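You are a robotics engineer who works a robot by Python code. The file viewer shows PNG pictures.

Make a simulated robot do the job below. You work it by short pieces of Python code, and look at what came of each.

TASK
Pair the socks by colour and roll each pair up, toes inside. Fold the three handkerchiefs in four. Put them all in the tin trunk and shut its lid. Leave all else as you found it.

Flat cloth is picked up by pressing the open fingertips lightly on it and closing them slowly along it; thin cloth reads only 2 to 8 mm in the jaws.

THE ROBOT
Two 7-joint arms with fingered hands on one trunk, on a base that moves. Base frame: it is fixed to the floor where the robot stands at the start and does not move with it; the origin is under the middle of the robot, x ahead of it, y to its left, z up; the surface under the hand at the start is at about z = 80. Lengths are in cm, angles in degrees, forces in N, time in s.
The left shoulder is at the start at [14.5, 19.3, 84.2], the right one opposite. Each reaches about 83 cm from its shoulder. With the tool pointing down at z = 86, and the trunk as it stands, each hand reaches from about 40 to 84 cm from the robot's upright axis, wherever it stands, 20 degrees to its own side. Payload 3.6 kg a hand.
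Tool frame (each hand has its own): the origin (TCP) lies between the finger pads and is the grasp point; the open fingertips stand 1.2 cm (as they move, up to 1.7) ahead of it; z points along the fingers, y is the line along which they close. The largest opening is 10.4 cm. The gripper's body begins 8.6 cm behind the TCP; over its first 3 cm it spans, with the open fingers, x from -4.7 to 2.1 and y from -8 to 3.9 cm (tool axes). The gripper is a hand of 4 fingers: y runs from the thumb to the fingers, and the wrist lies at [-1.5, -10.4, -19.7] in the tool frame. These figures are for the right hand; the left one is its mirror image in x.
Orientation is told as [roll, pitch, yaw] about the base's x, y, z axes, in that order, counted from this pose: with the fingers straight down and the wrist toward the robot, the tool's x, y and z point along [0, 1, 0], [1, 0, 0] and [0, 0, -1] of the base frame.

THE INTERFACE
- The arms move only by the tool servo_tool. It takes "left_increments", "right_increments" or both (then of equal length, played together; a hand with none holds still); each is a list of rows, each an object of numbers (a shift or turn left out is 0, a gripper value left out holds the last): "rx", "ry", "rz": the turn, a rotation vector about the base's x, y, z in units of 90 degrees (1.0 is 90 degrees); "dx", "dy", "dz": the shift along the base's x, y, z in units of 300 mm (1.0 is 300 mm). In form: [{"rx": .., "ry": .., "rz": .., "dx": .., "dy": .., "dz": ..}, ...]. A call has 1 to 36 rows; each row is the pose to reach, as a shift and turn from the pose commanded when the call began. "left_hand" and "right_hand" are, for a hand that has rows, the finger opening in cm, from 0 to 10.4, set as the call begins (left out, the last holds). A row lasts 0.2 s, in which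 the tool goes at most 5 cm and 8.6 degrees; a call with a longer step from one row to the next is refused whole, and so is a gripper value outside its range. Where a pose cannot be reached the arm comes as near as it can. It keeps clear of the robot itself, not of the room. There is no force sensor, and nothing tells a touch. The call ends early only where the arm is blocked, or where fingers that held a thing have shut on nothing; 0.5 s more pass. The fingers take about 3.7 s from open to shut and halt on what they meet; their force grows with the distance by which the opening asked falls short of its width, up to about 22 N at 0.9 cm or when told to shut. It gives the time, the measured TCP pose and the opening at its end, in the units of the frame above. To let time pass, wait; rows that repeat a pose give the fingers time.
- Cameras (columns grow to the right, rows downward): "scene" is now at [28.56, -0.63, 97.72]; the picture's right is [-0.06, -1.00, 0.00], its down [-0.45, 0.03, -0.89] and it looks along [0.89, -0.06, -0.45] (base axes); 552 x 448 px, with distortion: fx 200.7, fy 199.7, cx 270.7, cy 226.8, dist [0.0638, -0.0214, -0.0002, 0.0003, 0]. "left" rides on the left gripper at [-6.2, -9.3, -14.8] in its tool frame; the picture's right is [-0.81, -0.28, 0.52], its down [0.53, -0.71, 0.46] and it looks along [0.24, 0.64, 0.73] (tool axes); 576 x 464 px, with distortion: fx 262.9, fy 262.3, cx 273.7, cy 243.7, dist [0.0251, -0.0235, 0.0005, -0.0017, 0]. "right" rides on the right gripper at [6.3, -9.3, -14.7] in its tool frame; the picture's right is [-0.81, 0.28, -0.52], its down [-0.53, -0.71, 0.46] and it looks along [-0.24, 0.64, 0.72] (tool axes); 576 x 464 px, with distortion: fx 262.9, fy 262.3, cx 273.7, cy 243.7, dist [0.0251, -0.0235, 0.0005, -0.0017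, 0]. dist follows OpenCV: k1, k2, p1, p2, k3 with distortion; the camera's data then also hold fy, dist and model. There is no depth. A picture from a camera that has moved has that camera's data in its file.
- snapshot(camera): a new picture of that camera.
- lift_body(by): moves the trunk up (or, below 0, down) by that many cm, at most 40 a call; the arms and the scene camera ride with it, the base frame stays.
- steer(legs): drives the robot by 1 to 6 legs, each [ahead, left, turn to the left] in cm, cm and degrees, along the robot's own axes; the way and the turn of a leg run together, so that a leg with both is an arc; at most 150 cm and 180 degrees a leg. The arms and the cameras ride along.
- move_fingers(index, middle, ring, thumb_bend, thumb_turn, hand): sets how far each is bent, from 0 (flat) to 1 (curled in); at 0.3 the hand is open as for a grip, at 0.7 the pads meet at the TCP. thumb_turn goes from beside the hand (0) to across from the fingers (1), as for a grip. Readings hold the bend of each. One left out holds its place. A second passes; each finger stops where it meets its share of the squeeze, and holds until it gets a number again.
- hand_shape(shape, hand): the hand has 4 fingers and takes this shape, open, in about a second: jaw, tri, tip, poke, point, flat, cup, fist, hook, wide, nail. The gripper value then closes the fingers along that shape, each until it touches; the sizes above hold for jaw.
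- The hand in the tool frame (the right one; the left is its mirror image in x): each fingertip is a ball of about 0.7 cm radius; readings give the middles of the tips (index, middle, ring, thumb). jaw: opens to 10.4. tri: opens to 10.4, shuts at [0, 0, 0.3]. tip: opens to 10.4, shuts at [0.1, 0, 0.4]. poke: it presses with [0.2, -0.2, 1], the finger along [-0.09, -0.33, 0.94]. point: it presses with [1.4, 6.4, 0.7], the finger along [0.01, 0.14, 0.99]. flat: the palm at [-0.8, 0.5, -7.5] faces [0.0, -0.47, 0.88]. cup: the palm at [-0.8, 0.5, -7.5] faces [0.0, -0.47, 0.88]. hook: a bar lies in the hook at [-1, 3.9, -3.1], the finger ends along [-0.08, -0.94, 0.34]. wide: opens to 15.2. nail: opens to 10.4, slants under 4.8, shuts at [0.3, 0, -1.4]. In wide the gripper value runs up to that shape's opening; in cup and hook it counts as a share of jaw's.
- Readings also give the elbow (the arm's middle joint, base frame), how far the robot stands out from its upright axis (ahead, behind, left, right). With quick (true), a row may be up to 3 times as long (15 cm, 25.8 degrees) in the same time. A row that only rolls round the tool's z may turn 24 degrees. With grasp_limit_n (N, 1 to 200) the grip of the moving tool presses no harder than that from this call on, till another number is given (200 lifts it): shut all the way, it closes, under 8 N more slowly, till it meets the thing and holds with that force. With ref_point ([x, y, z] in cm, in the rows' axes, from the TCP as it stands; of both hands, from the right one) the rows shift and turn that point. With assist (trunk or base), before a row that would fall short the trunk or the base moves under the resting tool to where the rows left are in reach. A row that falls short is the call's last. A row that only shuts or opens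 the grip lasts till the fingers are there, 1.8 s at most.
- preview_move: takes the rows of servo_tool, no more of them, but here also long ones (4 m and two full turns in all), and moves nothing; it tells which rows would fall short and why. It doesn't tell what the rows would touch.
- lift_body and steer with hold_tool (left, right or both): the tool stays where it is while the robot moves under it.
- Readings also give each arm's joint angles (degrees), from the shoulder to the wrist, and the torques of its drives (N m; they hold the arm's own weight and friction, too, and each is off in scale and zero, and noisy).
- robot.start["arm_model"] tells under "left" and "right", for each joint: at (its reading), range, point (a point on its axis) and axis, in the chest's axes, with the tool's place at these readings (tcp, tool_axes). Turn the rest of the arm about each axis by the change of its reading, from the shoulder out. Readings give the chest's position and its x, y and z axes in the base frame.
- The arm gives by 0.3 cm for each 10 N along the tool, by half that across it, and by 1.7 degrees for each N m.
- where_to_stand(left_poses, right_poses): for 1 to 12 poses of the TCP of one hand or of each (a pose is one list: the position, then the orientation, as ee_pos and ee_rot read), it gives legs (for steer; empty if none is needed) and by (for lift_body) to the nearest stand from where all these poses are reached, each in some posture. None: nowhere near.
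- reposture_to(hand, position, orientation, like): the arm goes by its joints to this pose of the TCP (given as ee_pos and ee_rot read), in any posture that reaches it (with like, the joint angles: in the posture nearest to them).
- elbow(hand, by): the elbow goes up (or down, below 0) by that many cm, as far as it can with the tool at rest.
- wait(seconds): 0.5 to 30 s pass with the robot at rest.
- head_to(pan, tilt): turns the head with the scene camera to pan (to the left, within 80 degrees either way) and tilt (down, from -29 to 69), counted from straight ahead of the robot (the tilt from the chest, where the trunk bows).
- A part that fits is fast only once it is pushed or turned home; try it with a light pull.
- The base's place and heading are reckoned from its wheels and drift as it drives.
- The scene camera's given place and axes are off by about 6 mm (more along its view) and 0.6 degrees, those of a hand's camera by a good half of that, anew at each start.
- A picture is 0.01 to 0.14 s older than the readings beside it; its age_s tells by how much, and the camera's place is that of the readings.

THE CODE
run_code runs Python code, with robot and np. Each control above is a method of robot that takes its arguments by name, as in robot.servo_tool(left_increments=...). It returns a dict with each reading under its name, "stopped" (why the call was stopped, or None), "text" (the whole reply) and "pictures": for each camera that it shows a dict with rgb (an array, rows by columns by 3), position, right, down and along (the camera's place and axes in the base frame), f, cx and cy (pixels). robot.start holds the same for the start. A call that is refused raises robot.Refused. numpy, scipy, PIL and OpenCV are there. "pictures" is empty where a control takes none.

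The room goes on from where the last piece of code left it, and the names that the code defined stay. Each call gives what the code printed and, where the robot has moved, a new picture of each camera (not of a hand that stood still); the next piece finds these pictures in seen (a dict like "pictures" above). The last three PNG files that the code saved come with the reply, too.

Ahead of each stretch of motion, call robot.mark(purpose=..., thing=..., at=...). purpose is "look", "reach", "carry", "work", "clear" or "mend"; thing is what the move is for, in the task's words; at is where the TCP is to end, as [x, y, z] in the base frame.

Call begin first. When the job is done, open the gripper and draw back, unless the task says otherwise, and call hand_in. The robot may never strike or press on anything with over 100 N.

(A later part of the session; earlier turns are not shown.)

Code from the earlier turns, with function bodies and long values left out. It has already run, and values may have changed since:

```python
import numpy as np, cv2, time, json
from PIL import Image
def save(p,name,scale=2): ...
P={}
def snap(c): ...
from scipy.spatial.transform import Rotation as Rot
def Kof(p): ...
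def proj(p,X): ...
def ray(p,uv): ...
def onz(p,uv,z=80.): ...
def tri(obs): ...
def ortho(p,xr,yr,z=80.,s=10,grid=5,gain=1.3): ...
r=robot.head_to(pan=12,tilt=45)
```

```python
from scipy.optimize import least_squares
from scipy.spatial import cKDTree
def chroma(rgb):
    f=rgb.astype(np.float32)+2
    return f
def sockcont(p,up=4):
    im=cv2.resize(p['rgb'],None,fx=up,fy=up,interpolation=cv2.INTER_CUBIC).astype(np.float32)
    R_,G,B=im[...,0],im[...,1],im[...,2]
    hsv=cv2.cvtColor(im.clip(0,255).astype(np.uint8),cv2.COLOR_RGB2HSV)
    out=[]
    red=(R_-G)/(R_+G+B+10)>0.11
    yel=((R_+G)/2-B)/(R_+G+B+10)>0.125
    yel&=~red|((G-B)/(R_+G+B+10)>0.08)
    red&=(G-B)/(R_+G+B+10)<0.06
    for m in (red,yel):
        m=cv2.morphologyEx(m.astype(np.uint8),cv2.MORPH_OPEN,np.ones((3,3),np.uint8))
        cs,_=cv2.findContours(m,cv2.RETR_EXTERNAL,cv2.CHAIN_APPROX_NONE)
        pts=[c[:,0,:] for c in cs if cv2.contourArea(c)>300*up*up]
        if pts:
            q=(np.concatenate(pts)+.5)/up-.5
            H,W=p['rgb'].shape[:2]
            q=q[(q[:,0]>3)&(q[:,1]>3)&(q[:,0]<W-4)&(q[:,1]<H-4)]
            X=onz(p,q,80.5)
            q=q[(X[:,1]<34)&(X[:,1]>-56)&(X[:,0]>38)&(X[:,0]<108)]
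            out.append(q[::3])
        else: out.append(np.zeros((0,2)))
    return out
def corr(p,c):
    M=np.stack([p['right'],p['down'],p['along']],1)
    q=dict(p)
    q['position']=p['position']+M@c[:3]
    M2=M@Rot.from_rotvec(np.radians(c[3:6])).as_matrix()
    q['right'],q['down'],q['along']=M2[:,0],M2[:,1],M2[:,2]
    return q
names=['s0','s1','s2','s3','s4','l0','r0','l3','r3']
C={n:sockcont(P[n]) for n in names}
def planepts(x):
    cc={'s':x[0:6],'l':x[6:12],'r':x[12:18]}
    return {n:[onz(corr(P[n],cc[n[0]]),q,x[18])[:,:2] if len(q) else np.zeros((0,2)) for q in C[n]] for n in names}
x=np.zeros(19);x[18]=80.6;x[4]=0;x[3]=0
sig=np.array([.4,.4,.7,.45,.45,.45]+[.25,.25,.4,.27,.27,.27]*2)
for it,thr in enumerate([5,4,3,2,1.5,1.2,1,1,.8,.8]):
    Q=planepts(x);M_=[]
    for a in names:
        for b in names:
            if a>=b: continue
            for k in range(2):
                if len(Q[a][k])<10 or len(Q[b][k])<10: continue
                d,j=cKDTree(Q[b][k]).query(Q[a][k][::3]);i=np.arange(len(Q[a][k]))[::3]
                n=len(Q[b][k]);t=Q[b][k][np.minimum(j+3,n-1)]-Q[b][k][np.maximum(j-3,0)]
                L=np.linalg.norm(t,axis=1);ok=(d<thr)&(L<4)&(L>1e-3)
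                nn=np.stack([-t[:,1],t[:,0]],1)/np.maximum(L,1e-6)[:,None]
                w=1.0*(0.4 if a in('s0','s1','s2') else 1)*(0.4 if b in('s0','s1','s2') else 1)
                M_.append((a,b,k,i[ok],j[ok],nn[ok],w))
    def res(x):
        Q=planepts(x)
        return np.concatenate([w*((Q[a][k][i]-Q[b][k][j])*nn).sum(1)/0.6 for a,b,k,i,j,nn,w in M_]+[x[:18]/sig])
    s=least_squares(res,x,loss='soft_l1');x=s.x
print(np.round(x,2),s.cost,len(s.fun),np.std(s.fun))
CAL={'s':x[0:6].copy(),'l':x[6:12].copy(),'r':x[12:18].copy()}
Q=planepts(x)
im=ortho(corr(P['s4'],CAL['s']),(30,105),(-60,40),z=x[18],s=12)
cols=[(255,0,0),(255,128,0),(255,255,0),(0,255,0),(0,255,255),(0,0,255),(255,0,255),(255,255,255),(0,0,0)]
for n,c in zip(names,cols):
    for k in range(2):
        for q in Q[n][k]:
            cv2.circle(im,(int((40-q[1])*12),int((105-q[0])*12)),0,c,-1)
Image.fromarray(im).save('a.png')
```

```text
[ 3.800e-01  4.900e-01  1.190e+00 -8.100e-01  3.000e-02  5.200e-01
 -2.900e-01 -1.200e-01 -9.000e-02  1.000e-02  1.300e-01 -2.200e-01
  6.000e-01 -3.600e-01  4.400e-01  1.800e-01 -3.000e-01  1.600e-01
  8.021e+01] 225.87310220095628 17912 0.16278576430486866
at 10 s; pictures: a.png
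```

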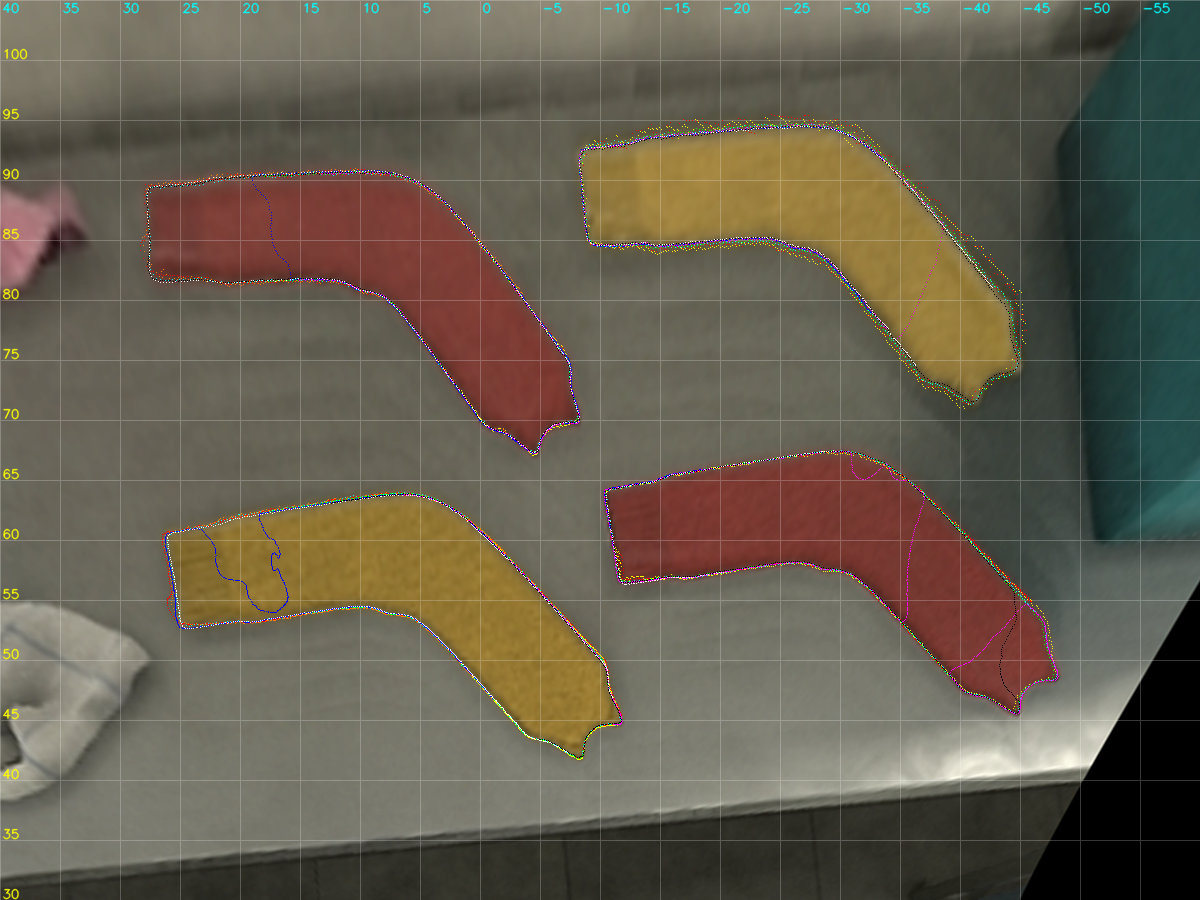

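```python
R0=np.array([[0,1,0],[1,0,0],[0,0,-1.]]).T
def Rtool(rpy): return Rot.from_euler('xyz',rpy,degrees=True).as_matrix()@R0
def rpy_of(R): return Rot.from_matrix(R@R0.T).as_euler('xyz',degrees=True)
def tips(st,h):
    R=Rtool(st[h+'_ee_rot']);return np.array(st[h+'_ee_pos'])+np.array(st[h+'_fingertips'])@R.T
def crop(p,box,s=5,pts=None,gain=1.4):
    x0,y0,x1,y1=box
    im=cv2.resize(p['rgb'][y0:y1,x0:x1],None,fx=s,fy=s,interpolation=cv2.INTER_CUBIC)
    im=np.clip(im*float(gain),0,255).astype(np.uint8)
    if pts is not None:
        for X in pts:
            uv=proj(p,X)[0];rad=0.7*p['f']/((X-p['position'])@p['along'])*s
            c=(int((uv[0]-x0+.5)*s),int((uv[1]-y0+.5)*s))
            if abs(c[0])<1e4: cv2.circle(im,c,int(rad),(0,255,0),1,cv2.LINE_AA)
    return im
def hcat(ims):
    H=max(i.shape[0] for i in ims)
    return np.concatenate([np.pad(i,((0,H-i.shape[0]),(0,4),(0,0))) for i in ims],1)
def vcat(ims):
    W=max(i.shape[1] for i in ims)
    return np.concatenate([np.pad(i,((0,4),(0,W-i.shape[1]),(0,0))) for i in ims],0)
st=robot.start
a=[crop(corr(P['s0'],CAL['s']),(100,80,200,160),4,tips(st,'left')),crop(corr(P['s2'],CAL['s']),(215,80,315,150),4,tips(st,'right')),crop(corr(P['s1'],CAL['s']),(410,70,510,140),4,tips(st,'left'))]
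b=[crop(corr(P['l0'],CAL['l']),(200,180,350,420),3,tips(st,'left')),crop(corr(P['r0'],CAL['r']),(200,190,350,430),3,tips(st,'right'))]
Image.fromarray(vcat([hcat(a),hcat(b)])).save('a.png')
Image.fromarray(vcat([crop(P['s0'],(200,190,400,330),6),])).save('b.png')
Image.fromarray(vcat([crop(P['s2'],(0,170,200,345),6),])).save('c.png')
```

```text
at 10 s; pictures: a.png, b.png, c.png
```

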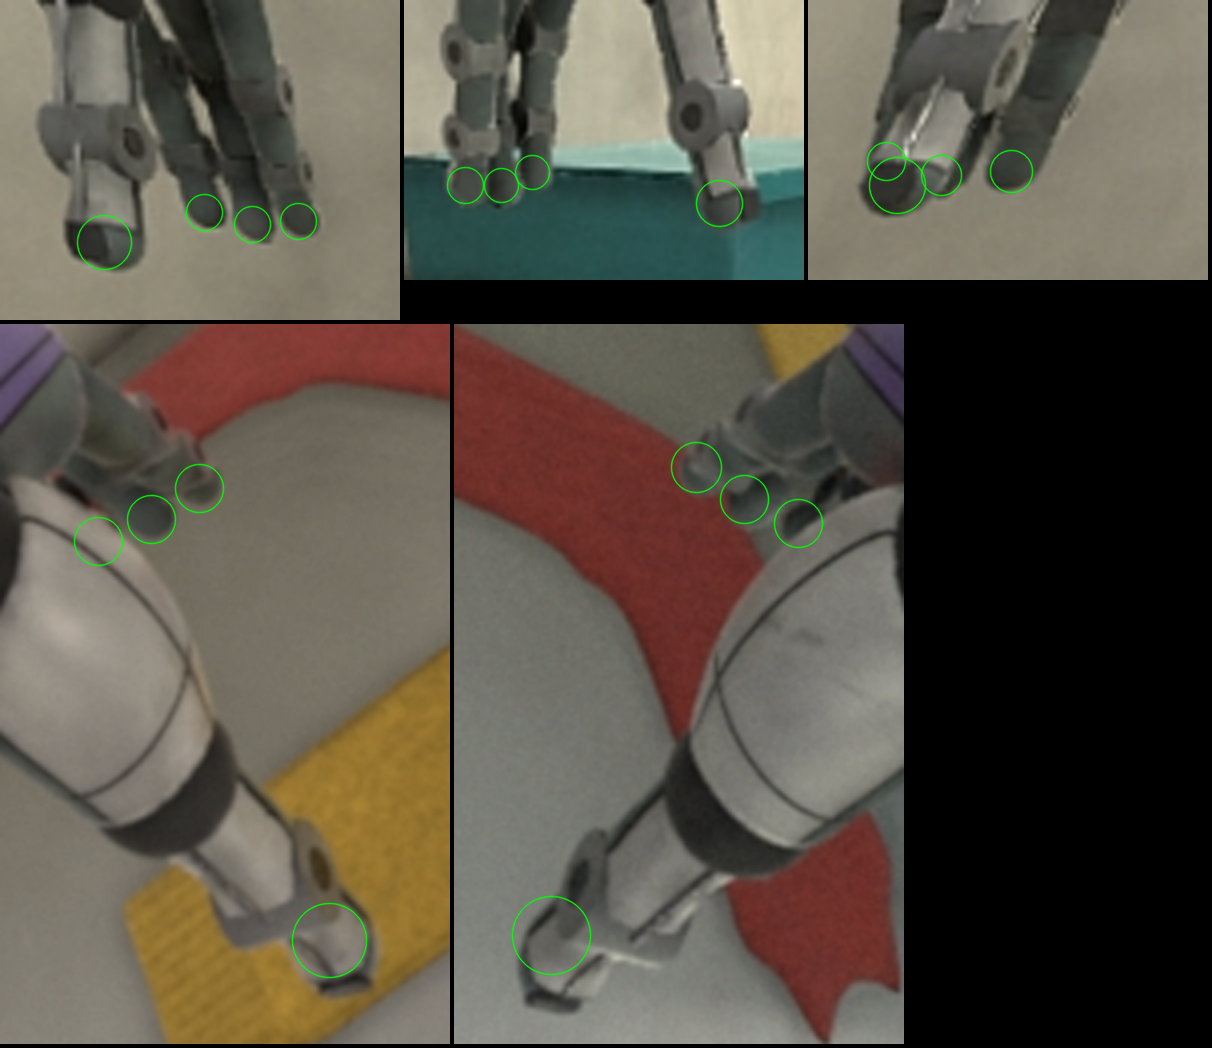

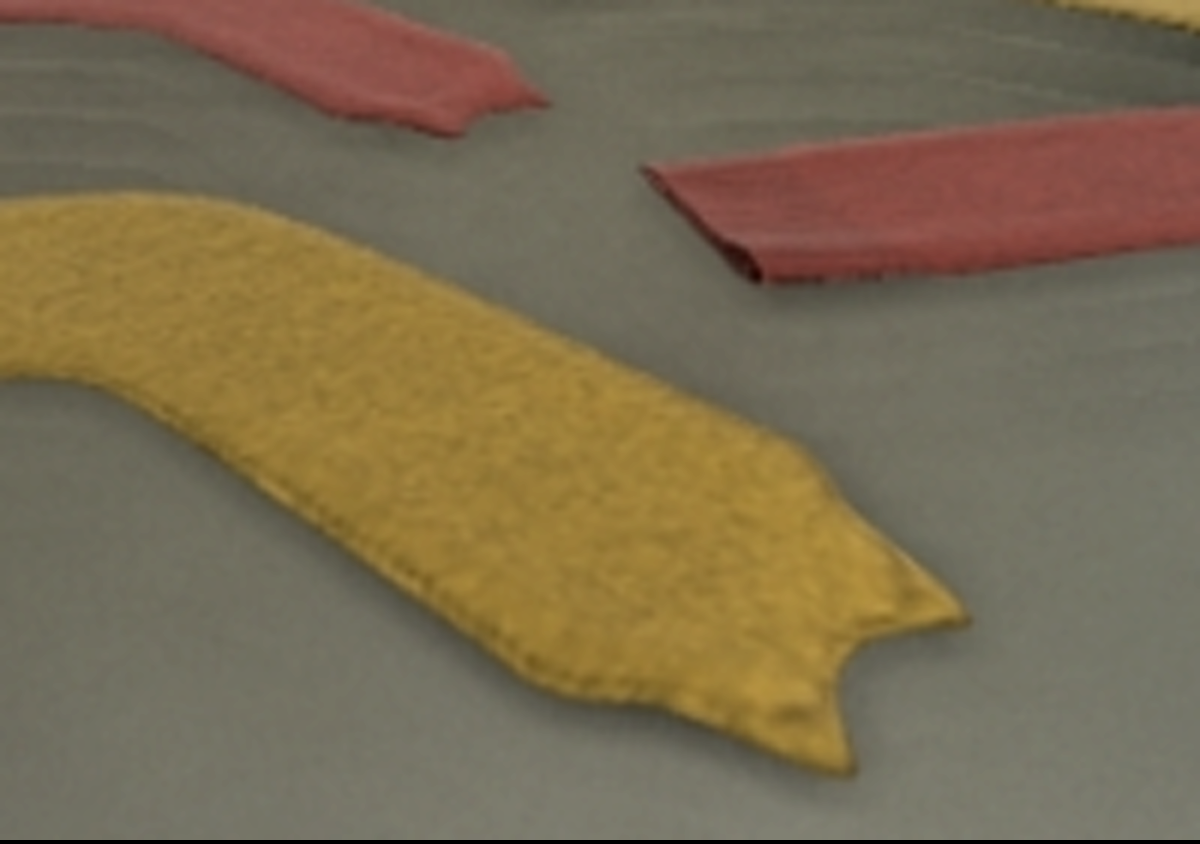

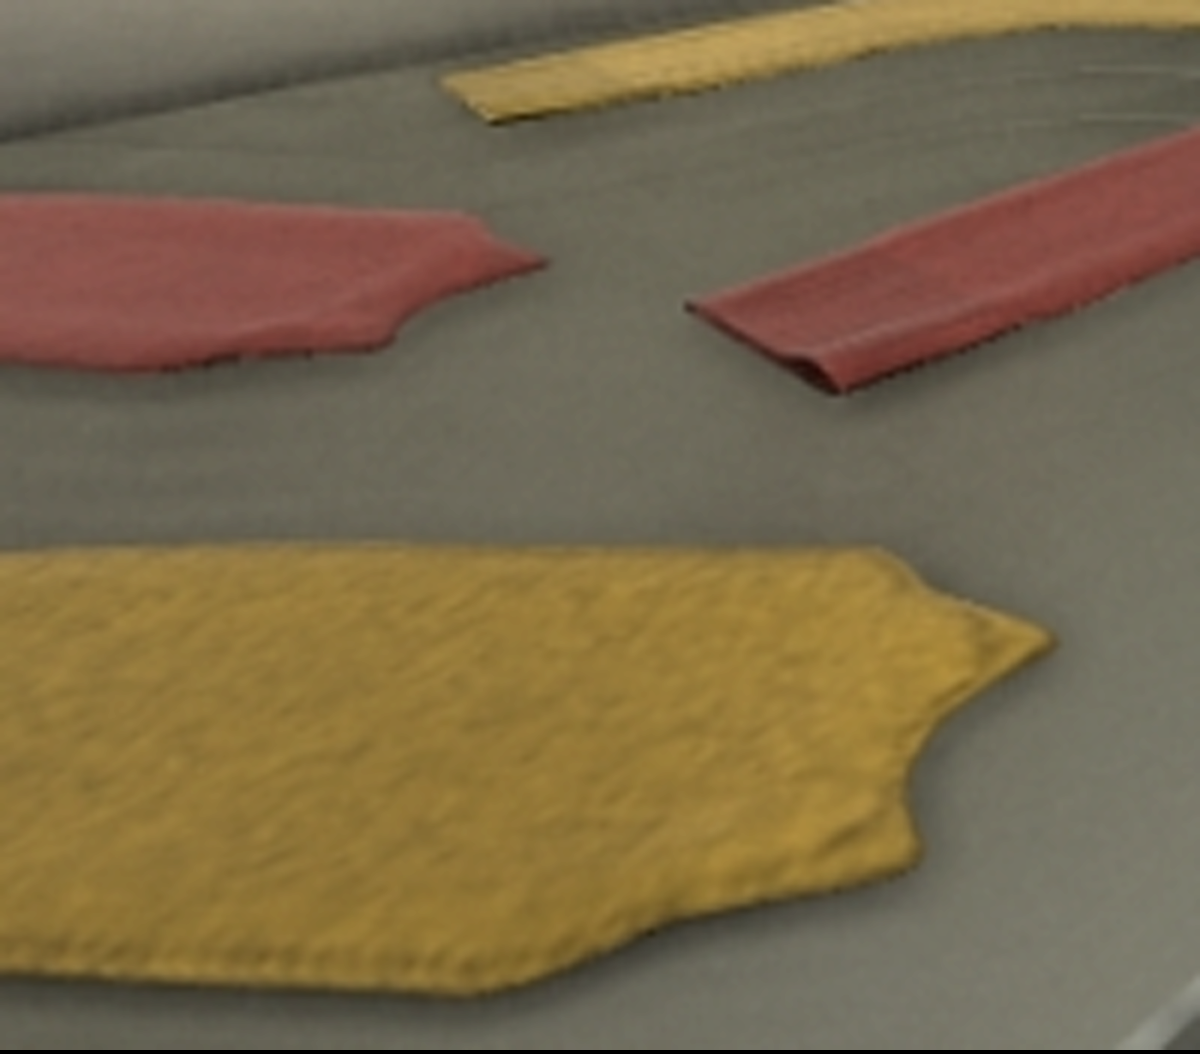

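```python
def cal(p,c): return corr(p,CAL[c[0]])
def look(c='scene'): return cal(snap(c),c)
robot.mark(purpose='look',thing='gap between robot and table',at=[58.6,11.8,127])
r=robot.head_to(pan=0,tilt=69)
P['s5']=snap('scene')
print({a:b for a,b in P['s5'].items() if a!='rgb'})
Image.fromarray(crop(P['s5'],(0,0,552,448),2,gain=2)).save('a.png')
```

```text
{'position': array([ 1.5270e+01, -1.0000e-02,  1.2559e+02]), 'right': array([-8.e-04, -1.e+00,  0.e+00]), 'down': array([-9.311e-01,  8.000e-04, -3.648e-01]), 'along': array([ 3.648e-01, -3.000e-04, -9.311e-01]), 'f': 200.7, 'cx': 270.7, 'cy': 226.8, 'fy': 199.7, 'dist': array([ 0.0638, -0.0214, -0.0002,  0.0003,  0.    ]), 'model': 'radial', 'age_s': 0.015}
at 11 s; pictures: scene, a.png
```

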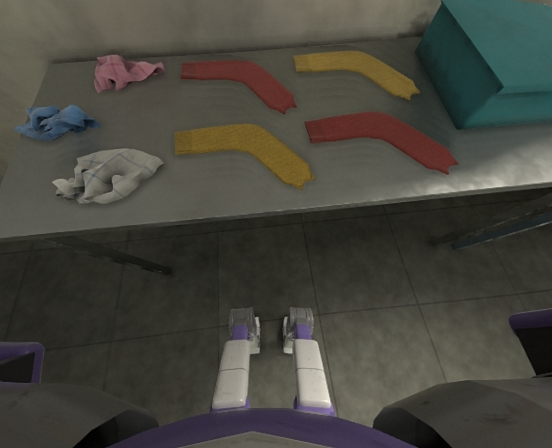

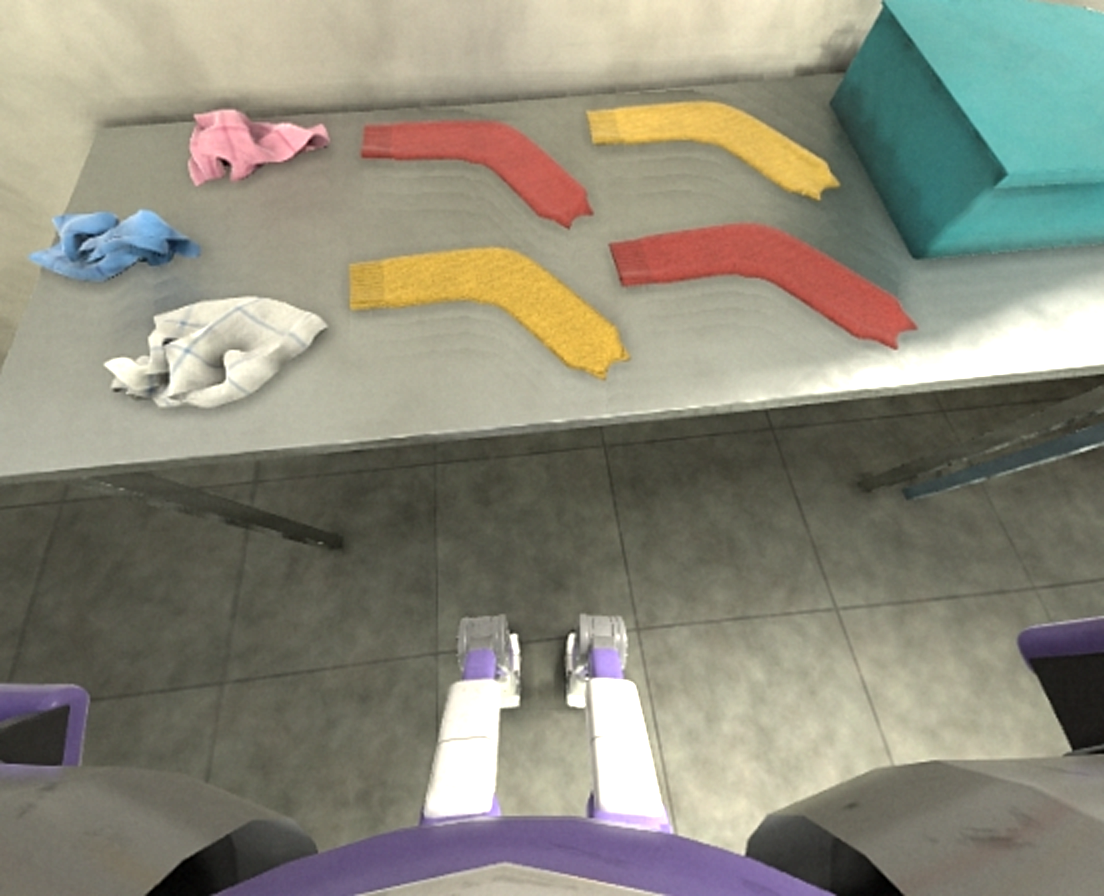

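```python
p=cal(P['s5'],'s')
print('knee',onz(p,[(232,342)],45),onz(p,[(232,342)],55),'toe',onz(p,[(240,308)],0),'leg',onz(p,[(172,271),(430,240),(452,248)],0))
print('table edge',onz(p,[(0,238),(270,213),(550,186),(50,62),(250,47),(415,37)],79.9).round(1))
AM=robot.start['arm_model']
def rotm(a,t):
    a=np.array(a)/np.linalg.norm(a);K=np.array([[0,-a[2],a[1]],[a[2],0,-a[0]],[-a[1],a[0],0]])
    return np.eye(3)+np.sin(t)*K+(1-np.cos(t))*K@K
def fk(h,q,full=False):
    m=AM[h];R=np.eye(3);t=np.zeros(3);pts=[];axs=[]
    for i in range(7):
        a=np.array(m['axis'][i]);pt=np.array(m['point'][i])
        pts.append(R@pt+t);axs.append(R@a)
        Ri=rotm(a,np.radians(q[i]-m['at'][i]))
        t=t+R@(pt-Ri@pt);R=R@Ri
    pos=R@np.array(m['tcp'])+t;Rt=R@np.array(m['tool_axes']).T
    return (pos,Rt,np.array(pts),np.array(axs)) if full else (pos,Rt)
def chest(st): return np.array(st['chest position']),np.array(st['chest axes']).T
def chest_at(st,dx=0,dy=0,dyaw=0):
    c,Rc=chest(st);b=np.array(st['robot x, y, heading'][:2]+[0.])
    Z=Rot.from_euler('z',dyaw,degrees=True).as_matrix()
    return b+Z@(c-b)+np.array([dx,dy,0]),Z@Rc
def ik(h,pos,R,ch,q0,iters=60,centre=0.02):
    c,Rc=ch;pt=Rc.T@(np.array(pos)-c);Rt=Rc.T@R
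    rg=np.array(AM[h]['range']);q=np.array(q0,float);mid=rg.mean(1);half=(rg[:,1]-rg[:,0])/2
    for it in range(iters):
        p_,R_,pts,axs=fk(h,q,True)
        e=np.concatenate([pt-p_,25*Rot.from_matrix(Rt@R_.T).as_rotvec()])
        J=np.concatenate([np.cross(axs,p_-pts).T,25*axs.T],0)
        w=np.ones(7)
        for k in range(3):
            Jw=J*w
            Ji=Jw.T@np.linalg.inv(Jw@Jw.T+0.5*np.eye(6))
            u=(q-mid)/half
            g=-centre*u**5*5*w*(it<iters-8)
            dq=w*(Ji@e+(np.eye(7)-Ji@Jw)@g)
            qn=q+np.degrees(dq)
            bad=((qn<rg[:,0]+2)&(dq<0))|((qn>rg[:,1]-2)&(dq>0))
            if not bad.any(): break
            w[bad]=0
        m=np.abs(np.degrees(dq)).max()
        q=np.clip(q+np.degrees(dq)*min(1,15/max(m,1e-9)),rg[:,0]+2,rg[:,1]-2)
    p_,R_,pts,axs=fk(h,q,True)
    return q,float(np.linalg.norm(pt-p_)),float(np.degrees(np.linalg.norm(Rot.from_matrix(Rt@R_.T).as_rotvec()))),c+Rc@pts[3]
ST=r
for h in('left','right'):
    p_,R_=fk(h,ST[h+'_joint angles']);c,Rc=chest(ST);print(c+Rc@p_,ST[h+'_ee_pos'],rpy_of(Rc@R_))
# sock outlines
def outline(p,k,near,z=80.2):
    q=sockcont(p)[k];X=onz(p,q,z)[:,:2]
    from scipy.sparse.csgraph import connected_components
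    T=cKDTree(X);n,l=connected_components(T.sparse_distance_matrix(T,1.2))
    best=min(range(n),key=lambda i:np.linalg.norm(X[l==i].mean(0)-near))
    return X[l==best]
p=cal(P['s4'],'s')
SO={'rf':outline(p,0,(82,8)),'rn':outline(p,0,(58,-30)),'yf':outline(p,1,(85,-28)),'yn':outline(p,1,(55,6))}
def reg(A,B):
    R=np.eye(2);t=B.mean(0)-A.mean(0);T=cKDTree(B)
    for i in range(200):
        d,j=T.query(A@R.T+t);a=A-A.mean(0);b=B[j]-B[j].mean(0)
        U,S,V=np.linalg.svd(a.T@b);R=V.T@U.T;t=B[j].mean(0)-R@A.mean(0)
    return R,t,d.mean()
REG={}
for a,b in(('rf','rn'),('yf','yn')):
    R,t,d=reg(SO[a],SO[b]);REG[a]=(R,t);print(a,np.degrees(np.arctan2(R[1,0],R[0,0])),t,d)
for dx,dy,dyaw in[(20,-6,5),(24,-4,5)]:
    ch=chest_at(ST,dx,dy,dyaw);print(dx,dy,dyaw)
    for h,pos,yaw in[('left',(85.5,25,81),-70),('right',(71,-4.5,81),45),('left',(60,-13,81),-65),('right',(49,-44,81),50),('left',(88.5,-11,81),-70),('right',(75,-40.5,81),45),('left',(57,23,81),-65),('right',(45,-8,81),45)]:
        q,e,er,el=ik(h,pos,Rtool([0,0,yaw]),ch,[60,50,0,70,60,-50,30])
        print(h,pos,q.round(0),round(e,1),round(er,1),el.round(0))
```

```text
knee [[ 2.93262083 13.17445106 45.        ]] [[ 4.48601981 11.46402537 55.        ]] toe [[12.53495917 17.45147145  0.        ]] leg [[ 3.39593953e+01  5.92803063e+01 -1.42108547e-14]
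 [ 5.20096205e+01 -9.99804809e+01  1.42108547e-14]
 [ 4.67961038e+01 -1.11434468e+02  1.42108547e-14]]
table edge [[ 29.9  59.8  79.9]
 [ 35.5  -0.3  79.9]
 [ 41.8 -68.3  79.9]
 [ 89.7  70.2  79.9]
 [ 97.3   6.   79.9]
 [100.9 -50.3  79.9]]
[ 58.60207044  11.79321118 127.18302129] [58.62, 11.84, 127.17] [-0.05403951  0.18818169 -0.2063704 ]
[ 48.1580855  -27.77993194 125.88795485] [48.15, -27.81, 125.88] [0.03278008 0.21237052 0.16331926]
rf 5.9663866896946125 [-21.86369629 -47.25277754] 0.09187249116162273
yf 4.2381783221533444 [-32.29609437  27.72259666] 0.22642085277531754
20 -6 5
left (85.5, 25, 81) [ 90.  23. -35.  30.  77. -76. -84.] 2.6 5.1 [ 51.  27. 105.]
right (71, -4.5, 81) [ 65.  29. -51. 105.  38. -69.  14.] 0.0 0.0 [ 48. -36.  95.]
left (60, -13, 81) [ 62.  15. -59. 110.  40. -75.  -1.] 0.0 0.0 [43. 21. 92.]
right (49, -44, 81) [-19.  39.  47. 118.  88. -75. -60.] 0.0 0.0 [ 15. -47. 100.]
left (88.5, -11, 81) [103.   0. -93.  37. 109. -42. -49.] 3.8 6.6 [ 56.  14. 109.]
right (75, -40.5, 81) [ 48.  56. -14.  81.  82. -65. -45.] 0.0 0.0 [ 40. -49. 101.]
left (57, 23, 81) [ 29.  61. -12. 113.  86. -67. -50.] 0.0 0.0 [ 26.  41. 101.]
right (45, -8, 81) [ 100.   13. -114.   70.  108.  -50.    1.] 20.4 40.9 [ 58. -27. 106.]
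24 -4 5
left (85.5, 25, 81) [ 91.  22. -36.  27.  79. -80. -85.] 0.0 0.0 [ 56.  28. 106.]
right (71, -4.5, 81) [ 62.  36. -53. 115.  37. -69.  20.] 0.0 0.0 [ 50. -38.  96.]
left (60, -13, 81) [ 60.  14. -64. 115.  35. -77.   6.] 0.0 0.0 [46. 22. 91.]
right (49, -44, 81) [-24.  34.  53. 118.  91. -78. -67.] 0.0 0.0 [ 16. -43. 100.]
left (88.5, -11, 81) [ 96. -14. -50.  17.  73. -57. -59.] 0.8 1.5 [ 58.   9. 107.]
right (75, -40.5, 81) [ 35.  60.  -5.  87.  86. -64. -46.] 0.0 0.0 [ 40. -49. 102.]
left (57, 23, 81) [ 17.  62.  -5. 122.  84. -63. -46.] 0.0 0.0 [ 27.  43. 102.]
right (45, -8, 81) [ 74.  40. -99.  70. 148. -42. -70.] 22.4 45.1 [ 53. -39.  99.]
at 11 s; pictures: none, as the robot has not moved
```

```python
from scipy.interpolate import PchipInterpolator
from scipy.spatial.transform import Slerp, RotationSpline
CMD={}
def sync(st,hs=('left','right')):
    global ST
    ST=st
    for h in hs: CMD[h]=(np.array(st[h+'_ee_pos'],float),Rtool(st[h+'_ee_rot']))
def show(st=None,hs=('left','right')):
    st=st or ST
    print('t',st['time_s'],'stopped',st['stopped'],'base',st['robot x, y, heading'],'chest',st['chest position'],'out',st['stands out'])
    for h in hs:
        print(h,st[h+'_ee_pos'],st[h+'_ee_rot'],'cmd',CMD[h][0].round(2),'w',st[h+'_width'],'q',st[h+'_joint angles'],'el',st[h+'_elbow'])
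        print('   tips',tips(st,h).round(2).tolist(),'tq',st[h+'_joint torques'])
def asR(o): 
    o=np.array(o,float);return o if o.shape==(3,3) else Rtool(o)
def dense(h,wps,start=None):
    p0,R0_=start or CMD[h]
    Ps=[p0];Rs=[R0_]
    for w in wps:
        Ps.append(np.array(w[0],float));Rs.append(Rs[-1] if len(w)<2 or w[1] is None else asR(w[1]))
    return np.array(Ps),Rot.from_matrix(np.array(Rs))
def plan(L=None,R=None,v=3.5,w=7.0,nmin=2,ease=True):
    # waypoints -> per-row poses; v cm/row, w deg/row at most
    D={h:dense(h,x) for h,x in(('left',L),('right',R)) if x}
    seg=None
    for h,(Ps,Rs) in D.items():
        s=np.maximum(np.linalg.norm(np.diff(Ps,axis=0),axis=1)/v,np.degrees((Rs[1:]*Rs[:-1].inv()).magnitude())/w)
        seg=s if seg is None else np.maximum(seg,s)
    T=np.concatenate([[0],np.cumsum(np.maximum(seg,0.05))])
    tt=np.linspace(0,T[-1],600);F={};sp=np.zeros(599)
    for h,(Ps,Rs) in D.items():
        fp=PchipInterpolator(T,Ps);fr=Slerp(T,Rs);F[h]=(fp,fr)
        pp=fp(tt);rr=fr(tt)
        sp=np.maximum(sp,np.maximum(np.linalg.norm(np.diff(pp,axis=0),axis=1)/v,np.degrees((rr[1:]*rr[:-1].inv()).magnitude())/w))
    S=np.concatenate([[0],np.cumsum(sp+1e-9)])
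    n=max(nmin,int(np.ceil(S[-1]))+(2 if ease else 0))
    wt=np.ones(n)
    if ease and n>=4: wt[[0,-1]]=.35;wt[[1,-2]]=.7
    ss=np.cumsum(wt)/wt.sum()*S[-1];ts=np.clip(np.interp(ss,S,tt),0,T[-1]);ts[-1]=T[-1]
    return {h:[(F[h][0](t),F[h][1](t).as_matrix()) for t in ts] for h in F}
def rows(h,poses):
    p0,R0_=CMD[h];out=[]
    for p_,R_ in poses:
        d=(p_-p0)/30;rv=np.degrees(Rot.from_matrix(R_@R0_.T).as_rotvec())/90
        out.append(dict(dx=float(d[0]),dy=float(d[1]),dz=float(d[2]),rx=float(rv[0]),ry=float(rv[1]),rz=float(rv[2])))
    return out
def prev(pl):
    n=len(next(iter(pl.values())));idx=np.unique(np.linspace(0,n-1,min(n,36)).round().astype(int))
    r=robot.preview_move(**{h+'_increments':rows(h,[pl[h][i] for i in idx]) for h in pl});print(n,'rows:',r['text']);return 'fall short' not in r['text']
PIC={}
def play(pl,lw=None,rw=None,quiet=False,**kw):
    global ST
    n=len(next(iter(pl.values())));k=int(np.ceil(n/36));cuts=np.linspace(0,n,k+1).round().astype(int)
    for a,b in zip(cuts[:-1],cuts[1:]):
        args={h+'_increments':rows(h,pl[h][a:b]) for h in pl}
        if lw is not None and a==0: args['left_hand']=lw
        if rw is not None and a==0: args['right_hand']=rw
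        r=robot.servo_tool(**args,**kw);ST=r
        for h in pl: CMD[h]=pl[h][b-1]
        for c,p in r['pictures'].items(): PIC[c]=cal(p,c)
        bad=[h for h in pl if np.linalg.norm(np.array(r[h+'_ee_pos'])-CMD[h][0])>1.5]
        if r['stopped'] or bad:
            print('!!',r['stopped'],bad,[l for l in r['text'].split('\n') if ':' not in l[:32] or 'short' in l])
            sync(r,list(pl));show(r,list(pl));raise RuntimeError('stopped')
    if not quiet: show(r,list(pl))
    return r
def go(L=None,R=None,lw=None,rw=None,v=3.5,w=7.0,nmin=2,ease=True,**kw): return play(plan(L,R,v,w,nmin,ease),lw,rw,**kw)
def drive(x,y,hd,**kw):
    bx,by,bh=ST['robot x, y, heading'];t=np.radians(bh);d=np.array([x-bx,y-by]);dt=np.radians(hd-bh)
    loc=np.array([[np.cos(t),np.sin(t)],[-np.sin(t),np.cos(t)]])@d
    if abs(dt)>1e-4:
        V=np.array([[np.sin(dt),-(1-np.cos(dt))],[1-np.cos(dt),np.sin(dt)]])/dt;loc=np.linalg.solve(V,loc)
    r=robot.steer(legs=[[float(loc[0]),float(loc[1]),float(hd-bh)]],**kw);sync(r);show(r);return r
def top(p,xr,yr,z=80.2,s=12,name=None,**kw):
    im=ortho(p,xr,yr,z=z,s=s,**kw)
    if name: Image.fromarray(im).save(name)
    return im
sync(ST)
robot.mark(purpose='reach',thing='far red sock',at=[85.5,25,81])
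drive(24,-1,5)
p=look();P['s6']=p
top(p,(30,105),(-60,40),name='a.png')
```

```text
t 13.4 stopped None base [23.34, -1.42, 5.2] chest [28.6, -0.67, 117.86] out [66.0, 26.0, 36.0, 49.0]
left [80.69, 15.88, 127.21] [-0.1, 0.2, 5.0] cmd [ 80.69  15.88 127.21] w 10.37 q [129.5, 19.4, -44.6, 74.4, 54.1, -114.4, 37.0] el [56.9, 29.7, 124.9]
   tips [[86.52, 15.78, 126.88], [86.51, 17.53, 126.75], [86.44, 19.16, 127.14], [74.8, 15.38, 127.01]] tq [13.18, 0.62, 4.09, 0.58, -0.44, 0.37, -0.01]
right [73.81, -24.54, 125.9] [-0.1, 0.0, 5.3] cmd [ 73.81 -24.54 125.9 ] w 10.37 q [19.7, 131.4, 34.4, 99.6, 116.2, -68.7, 31.8] el [39.6, -41.4, 138.2]
   tips [[79.51, -23.43, 125.63], [79.75, -25.11, 125.52], [79.96, -26.75, 125.89], [67.95, -25.02, 125.71]] tq [8.28, 7.62, 5.04, -4.71, -0.16, 0.53, -0.04]
at 13 s; pictures: scene, right, left, a.png
```

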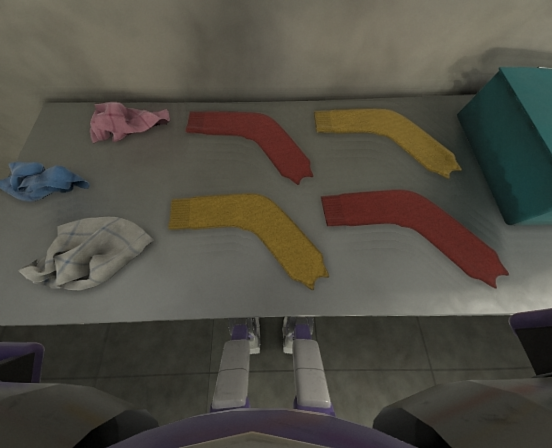

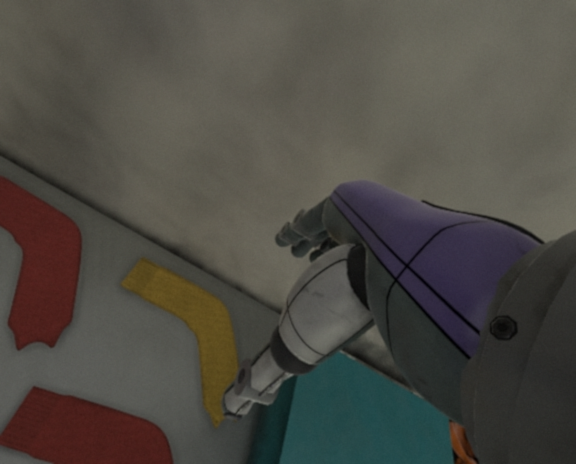

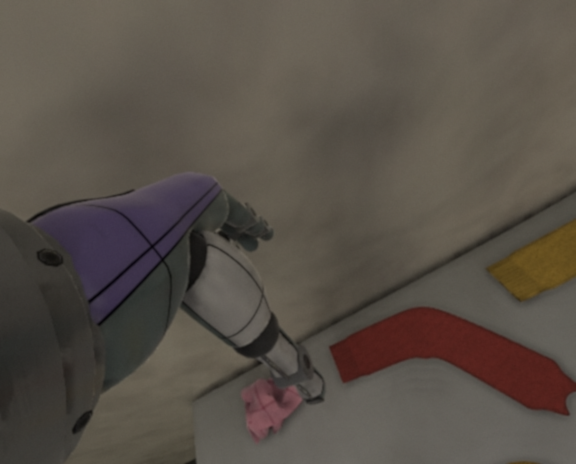

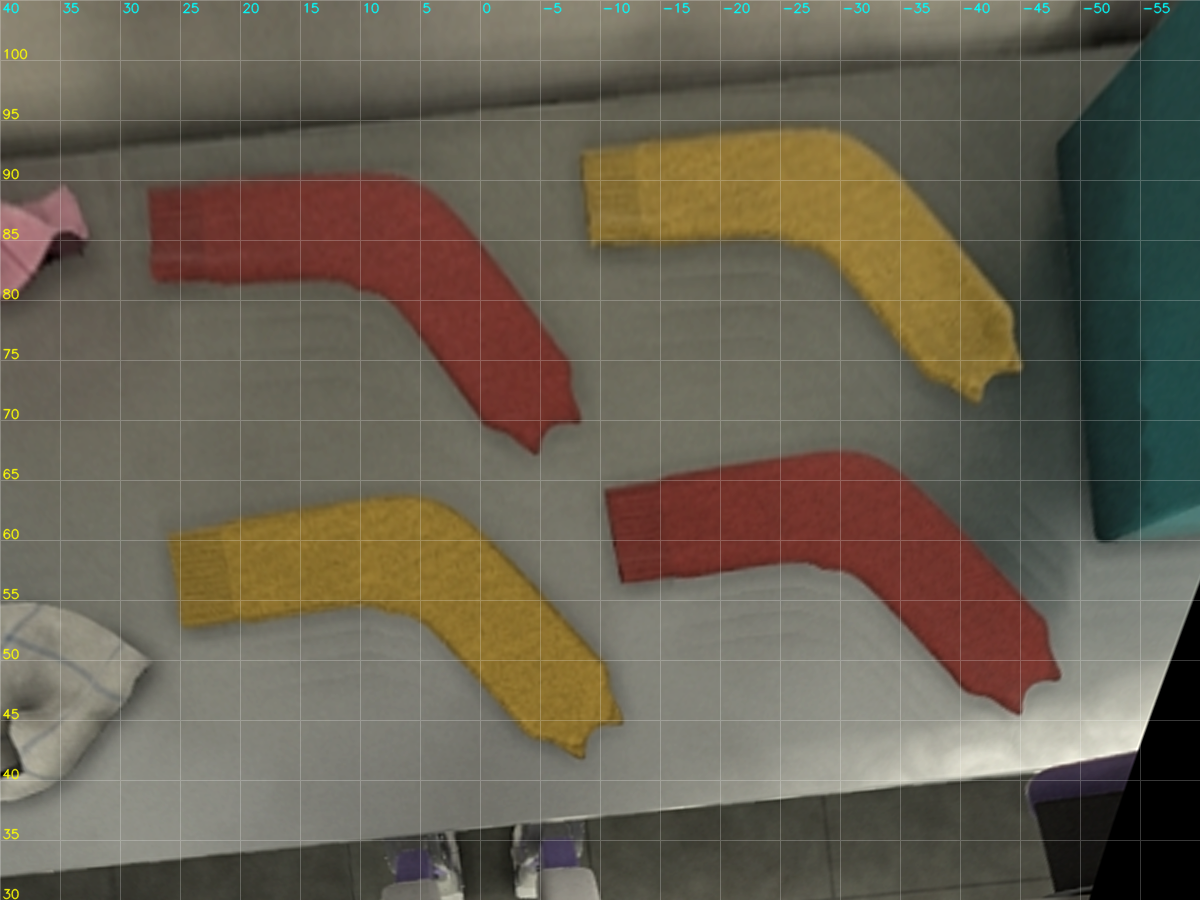

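```python
pl=plan(L=[((83,22,100),[0,0,-50]),((85.0,23.9,84.0),[0,0,-78])],R=[((72,-9,100),[0,0,28]),((72.0,-3.4,84.0),[0,0,37])],v=4.2)
if prev(pl):
    robot.mark(purpose='reach',thing='far red sock',at=[85,23.9,81.3])
    play(pl,lw=4.5,rw=4.5)
    print(ST['left_fingertips'],ST['right_fingertips'],ST['left_bend'])
```

```text
14 rows: every row is in reach
left fingertips at the last pose, as now bent (base frame): [[85.7, 18.1, 83.7], [87.3, 18.4, 83.6], [89.0, 18.6, 84.0], [83.8, 29.7, 83.8]]
right fingertips at the last pose, as now bent (base frame): [[76.3, 0.6, 83.7], [77.4, -0.7, 83.6], [78.4, -2.1, 84.0], [67.3, -6.9, 83.8]]
t 16.6 stopped None base [23.36, -1.42, 5.2] chest [28.66, -0.66, 117.81] out [68.0, 26.0, 39.0, 44.0]
left [85.06, 23.86, 83.95] [0.1, -0.1, -77.8] cmd [85.  23.9 84. ] w 4.47 q [94.3, 21.9, -46.4, 32.1, 86.9, -82.4, -83.9] el [55.7, 30.8, 106.7]
   tips [[85.06, 20.9, 83.58], [86.82, 21.2, 83.55], [88.34, 21.49, 83.93], [84.43, 26.75, 83.68]] tq [14.49, 2.3, 3.03, 2.66, 0.72, 0.04, 0.09]
right [72.03, -3.39, 83.98] [0.3, 0.1, 37.0] cmd [72.  -3.4 84. ] w 4.47 q [-51.3, 142.6, 50.3, 117.5, 37.1, -38.8, 79.0] el [59.6, -34.5, 119.8]
   tips [[73.96, -1.15, 83.6], [75.1, -2.39, 83.56], [76.08, -3.74, 84.0], [69.62, -5.16, 83.78]] tq [14.2, -0.48, 6.27, 0.56, -0.37, 0.08, 0.06]
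[[-0.63, 2.89, 0.37], [1.16, 2.97, 0.41], [2.71, 3.01, 0.03], [-0.01, -2.96, 0.26]] [[0.63, 2.89, 0.38], [-1.05, 3.05, 0.41], [-2.72, 3.02, -0.04], [0.03, -2.99, 0.21]] [0.53, 0.53, 0.53, 0.53, 1.0]
at 17 s; pictures: scene, right, left
```

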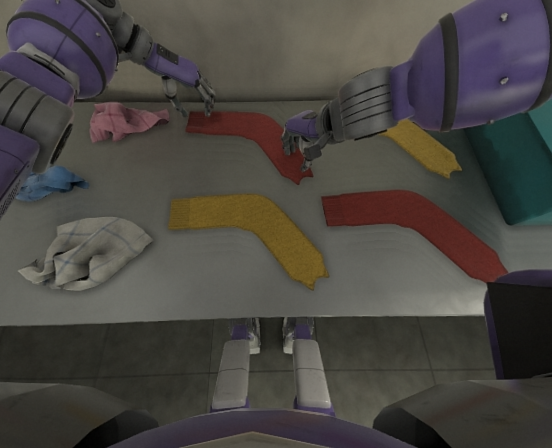

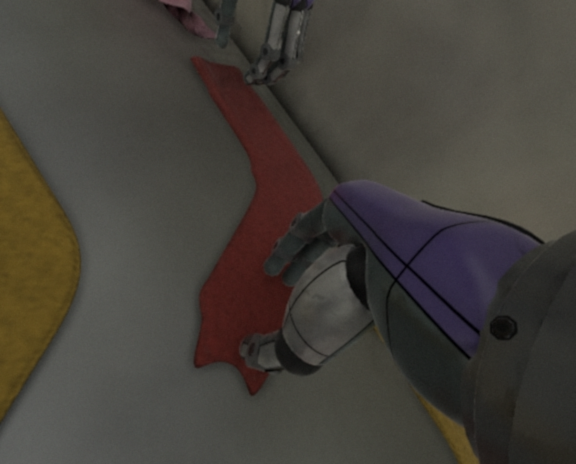

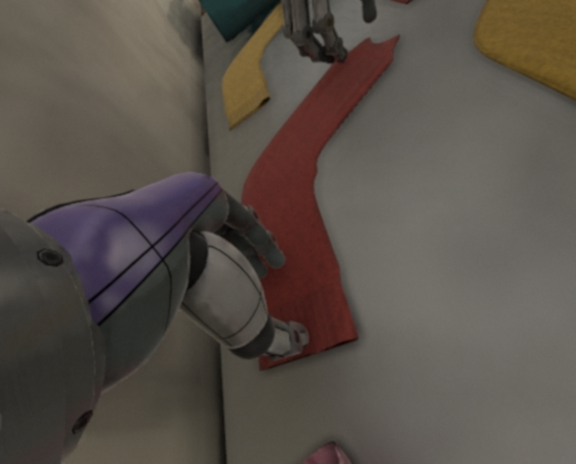

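```python
def force(h,a,b):
    p_,R_,pts,axs=fk(h,b[h+'_joint angles'],True);c,Rc=chest(b)
    J=np.cross(axs,p_-pts)/100
    dt=np.array(b[h+'_joint torques'])-np.array(a[h+'_joint torques'])
    return (Rc@np.linalg.lstsq(J,-dt,rcond=None)[0]).round(1)
S0=ST
go(L=[((85.0,23.9,81.1),None)],R=[((72.0,-3.4,81.1),None)],v=1.2)
print(force('left',S0,ST),force('right',S0,ST),ST['left_fingertips'],ST['right_fingertips'],ST['left_bend'],ST['right_bend'])
Image.fromarray(hcat([crop(PIC['left'],(180,200,400,420),3),crop(PIC['right'],(160,200,380,420),3)])).save('a.png')
```

```text
t 17.9 stopped None base [23.36, -1.42, 5.2] chest [28.58, -0.69, 117.82] out [68.0, 26.0, 38.0, 44.0]
left [85.04, 23.88, 81.32] [0.2, 0.0, -77.7] cmd [85.  23.9 81.1] w 4.48 q [94.5, 18.6, -46.0, 23.7, 86.4, -80.3, -89.8] el [56.4, 29.2, 106.6]
   tips [[85.04, 20.92, 80.95], [86.81, 21.23, 80.91], [88.33, 21.52, 81.3], [84.4, 26.77, 81.06]] tq [13.58, 1.51, 1.92, 1.66, 0.31, -0.03, -0.05]
right [72.03, -3.38, 81.29] [0.3, -0.1, 37.0] cmd [72.  -3.4 81.1] w 4.47 q [-56.3, 143.2, 50.9, 114.8, 32.0, -38.5, 80.9] el [59.9, -34.1, 117.6]
   tips [[73.96, -1.14, 80.92], [75.1, -2.38, 80.88], [76.08, -3.73, 81.32], [69.62, -5.15, 81.07]] tq [12.63, -0.48, 4.82, 0.78, -0.07, 0.06, 0.08]
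[-0.2  0.6  2.6] [0.8 0.5 3.1] [[-0.63, 2.89, 0.37], [1.16, 2.97, 0.41], [2.71, 3.01, 0.03], [-0.01, -2.96, 0.26]] [[0.63, 2.89, 0.38], [-1.05, 3.05, 0.41], [-2.72, 3.02, -0.04], [0.03, -2.99, 0.21]] [0.53, 0.53, 0.53, 0.53, 1.0] [0.53, 0.53, 0.53, 0.53, 1.0]
Traceback (most recent call last):
  File "code13", line 10, in <module>
    Image.fromarray(hcat([crop(PIC['left'],(180,200,400,420),3),crop(PIC['right'],(160,200,380,420),3)])).save('a.png')
                               ~~~^^^^^^^^
KeyError: 'left'
at 18 s; pictures: scene, right, left
```

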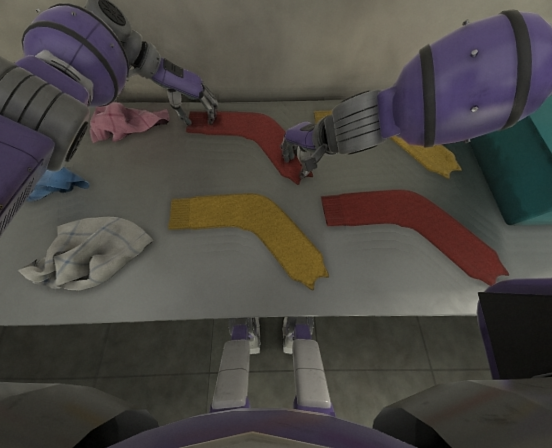

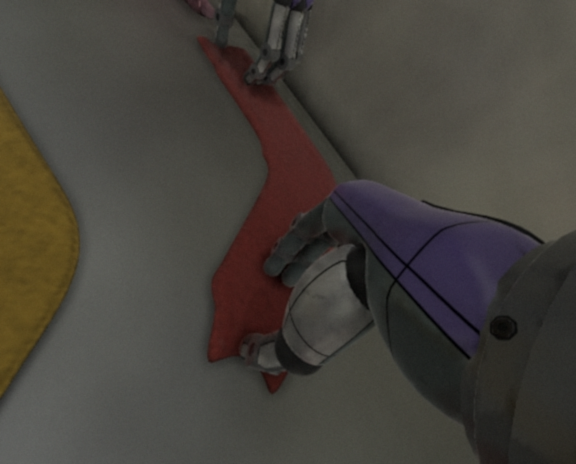

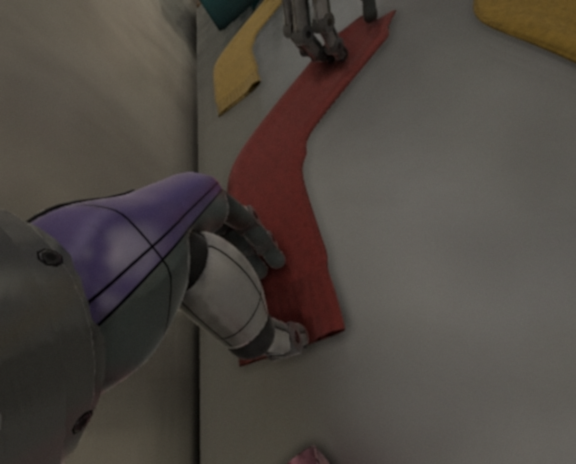

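```python
def hold(hs,n): return {h:[CMD[h]]*n for h in hs}
def grip(lw=None,rw=None,n=1,**kw):
    hs=[h for h,w in(('left',lw),('right',rw)) if w is not None]
    return play(hold(hs,n),lw,rw,**kw)
def lookall():
    for c in('scene','left','right'): PIC[c]=look(c)
def hands(name='h.png',s=3,gain=1.7,hs=('left','right')):
    Image.fromarray(hcat([crop(look(c),(180,200,400,420) if c=='left' else (160,200,380,420),s,gain=gain) for c in hs])).save(name)
grip(0,0)
print(ST['left_fingertips'],ST['right_fingertips'],ST['left_bend'],ST['right_bend'])
hands()
```

```text
t 20.5 stopped None base [23.36, -1.42, 5.2] chest [28.59, -0.69, 117.81] out [68.0, 26.0, 38.0, 44.0]
left [85.08, 23.82, 81.38] [0.2, -0.1, -77.8] cmd [85.  23.9 81.1] w 0.0 q [94.5, 18.6, -46.0, 23.8, 86.4, -80.3, -89.6] el [56.4, 29.2, 106.6]
   tips [[84.55, 23.33, 80.83], [86.26, 23.68, 80.97], [87.79, 24.43, 81.31], [85.06, 24.68, 80.91]] tq [12.55, 2.11, 1.74, 1.53, -0.09, 0.15, -0.08]
right [72.04, -3.29, 81.3] [-0.1, -0.1, 37.1] cmd [72.  -3.4 81.1] w 0.0 q [-56.2, 143.5, 50.9, 114.9, 31.9, -39.0, 80.9] el [60.0, -34.0, 117.6]
   tips [[71.97, -2.55, 80.86], [73.13, -3.96, 80.87], [73.71, -5.46, 81.2], [71.61, -3.74, 80.87]] tq [12.47, -1.0, 3.97, 0.52, -0.01, -0.16, -0.04]
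[[-0.62, 0.37, 0.55], [1.12, 0.38, 0.41], [2.78, -0.02, 0.08], [0.16, -0.85, 0.47]] [[0.63, 0.39, 0.44], [-1.19, 0.46, 0.43], [-2.74, 0.02, 0.1], [-0.1, -0.61, 0.43]] [0.68, 0.71, 0.72, 0.7, 1.0] [0.69, 0.71, 0.71, 0.7, 1.0]
at 21 s; pictures: scene, right, left, h.png
```

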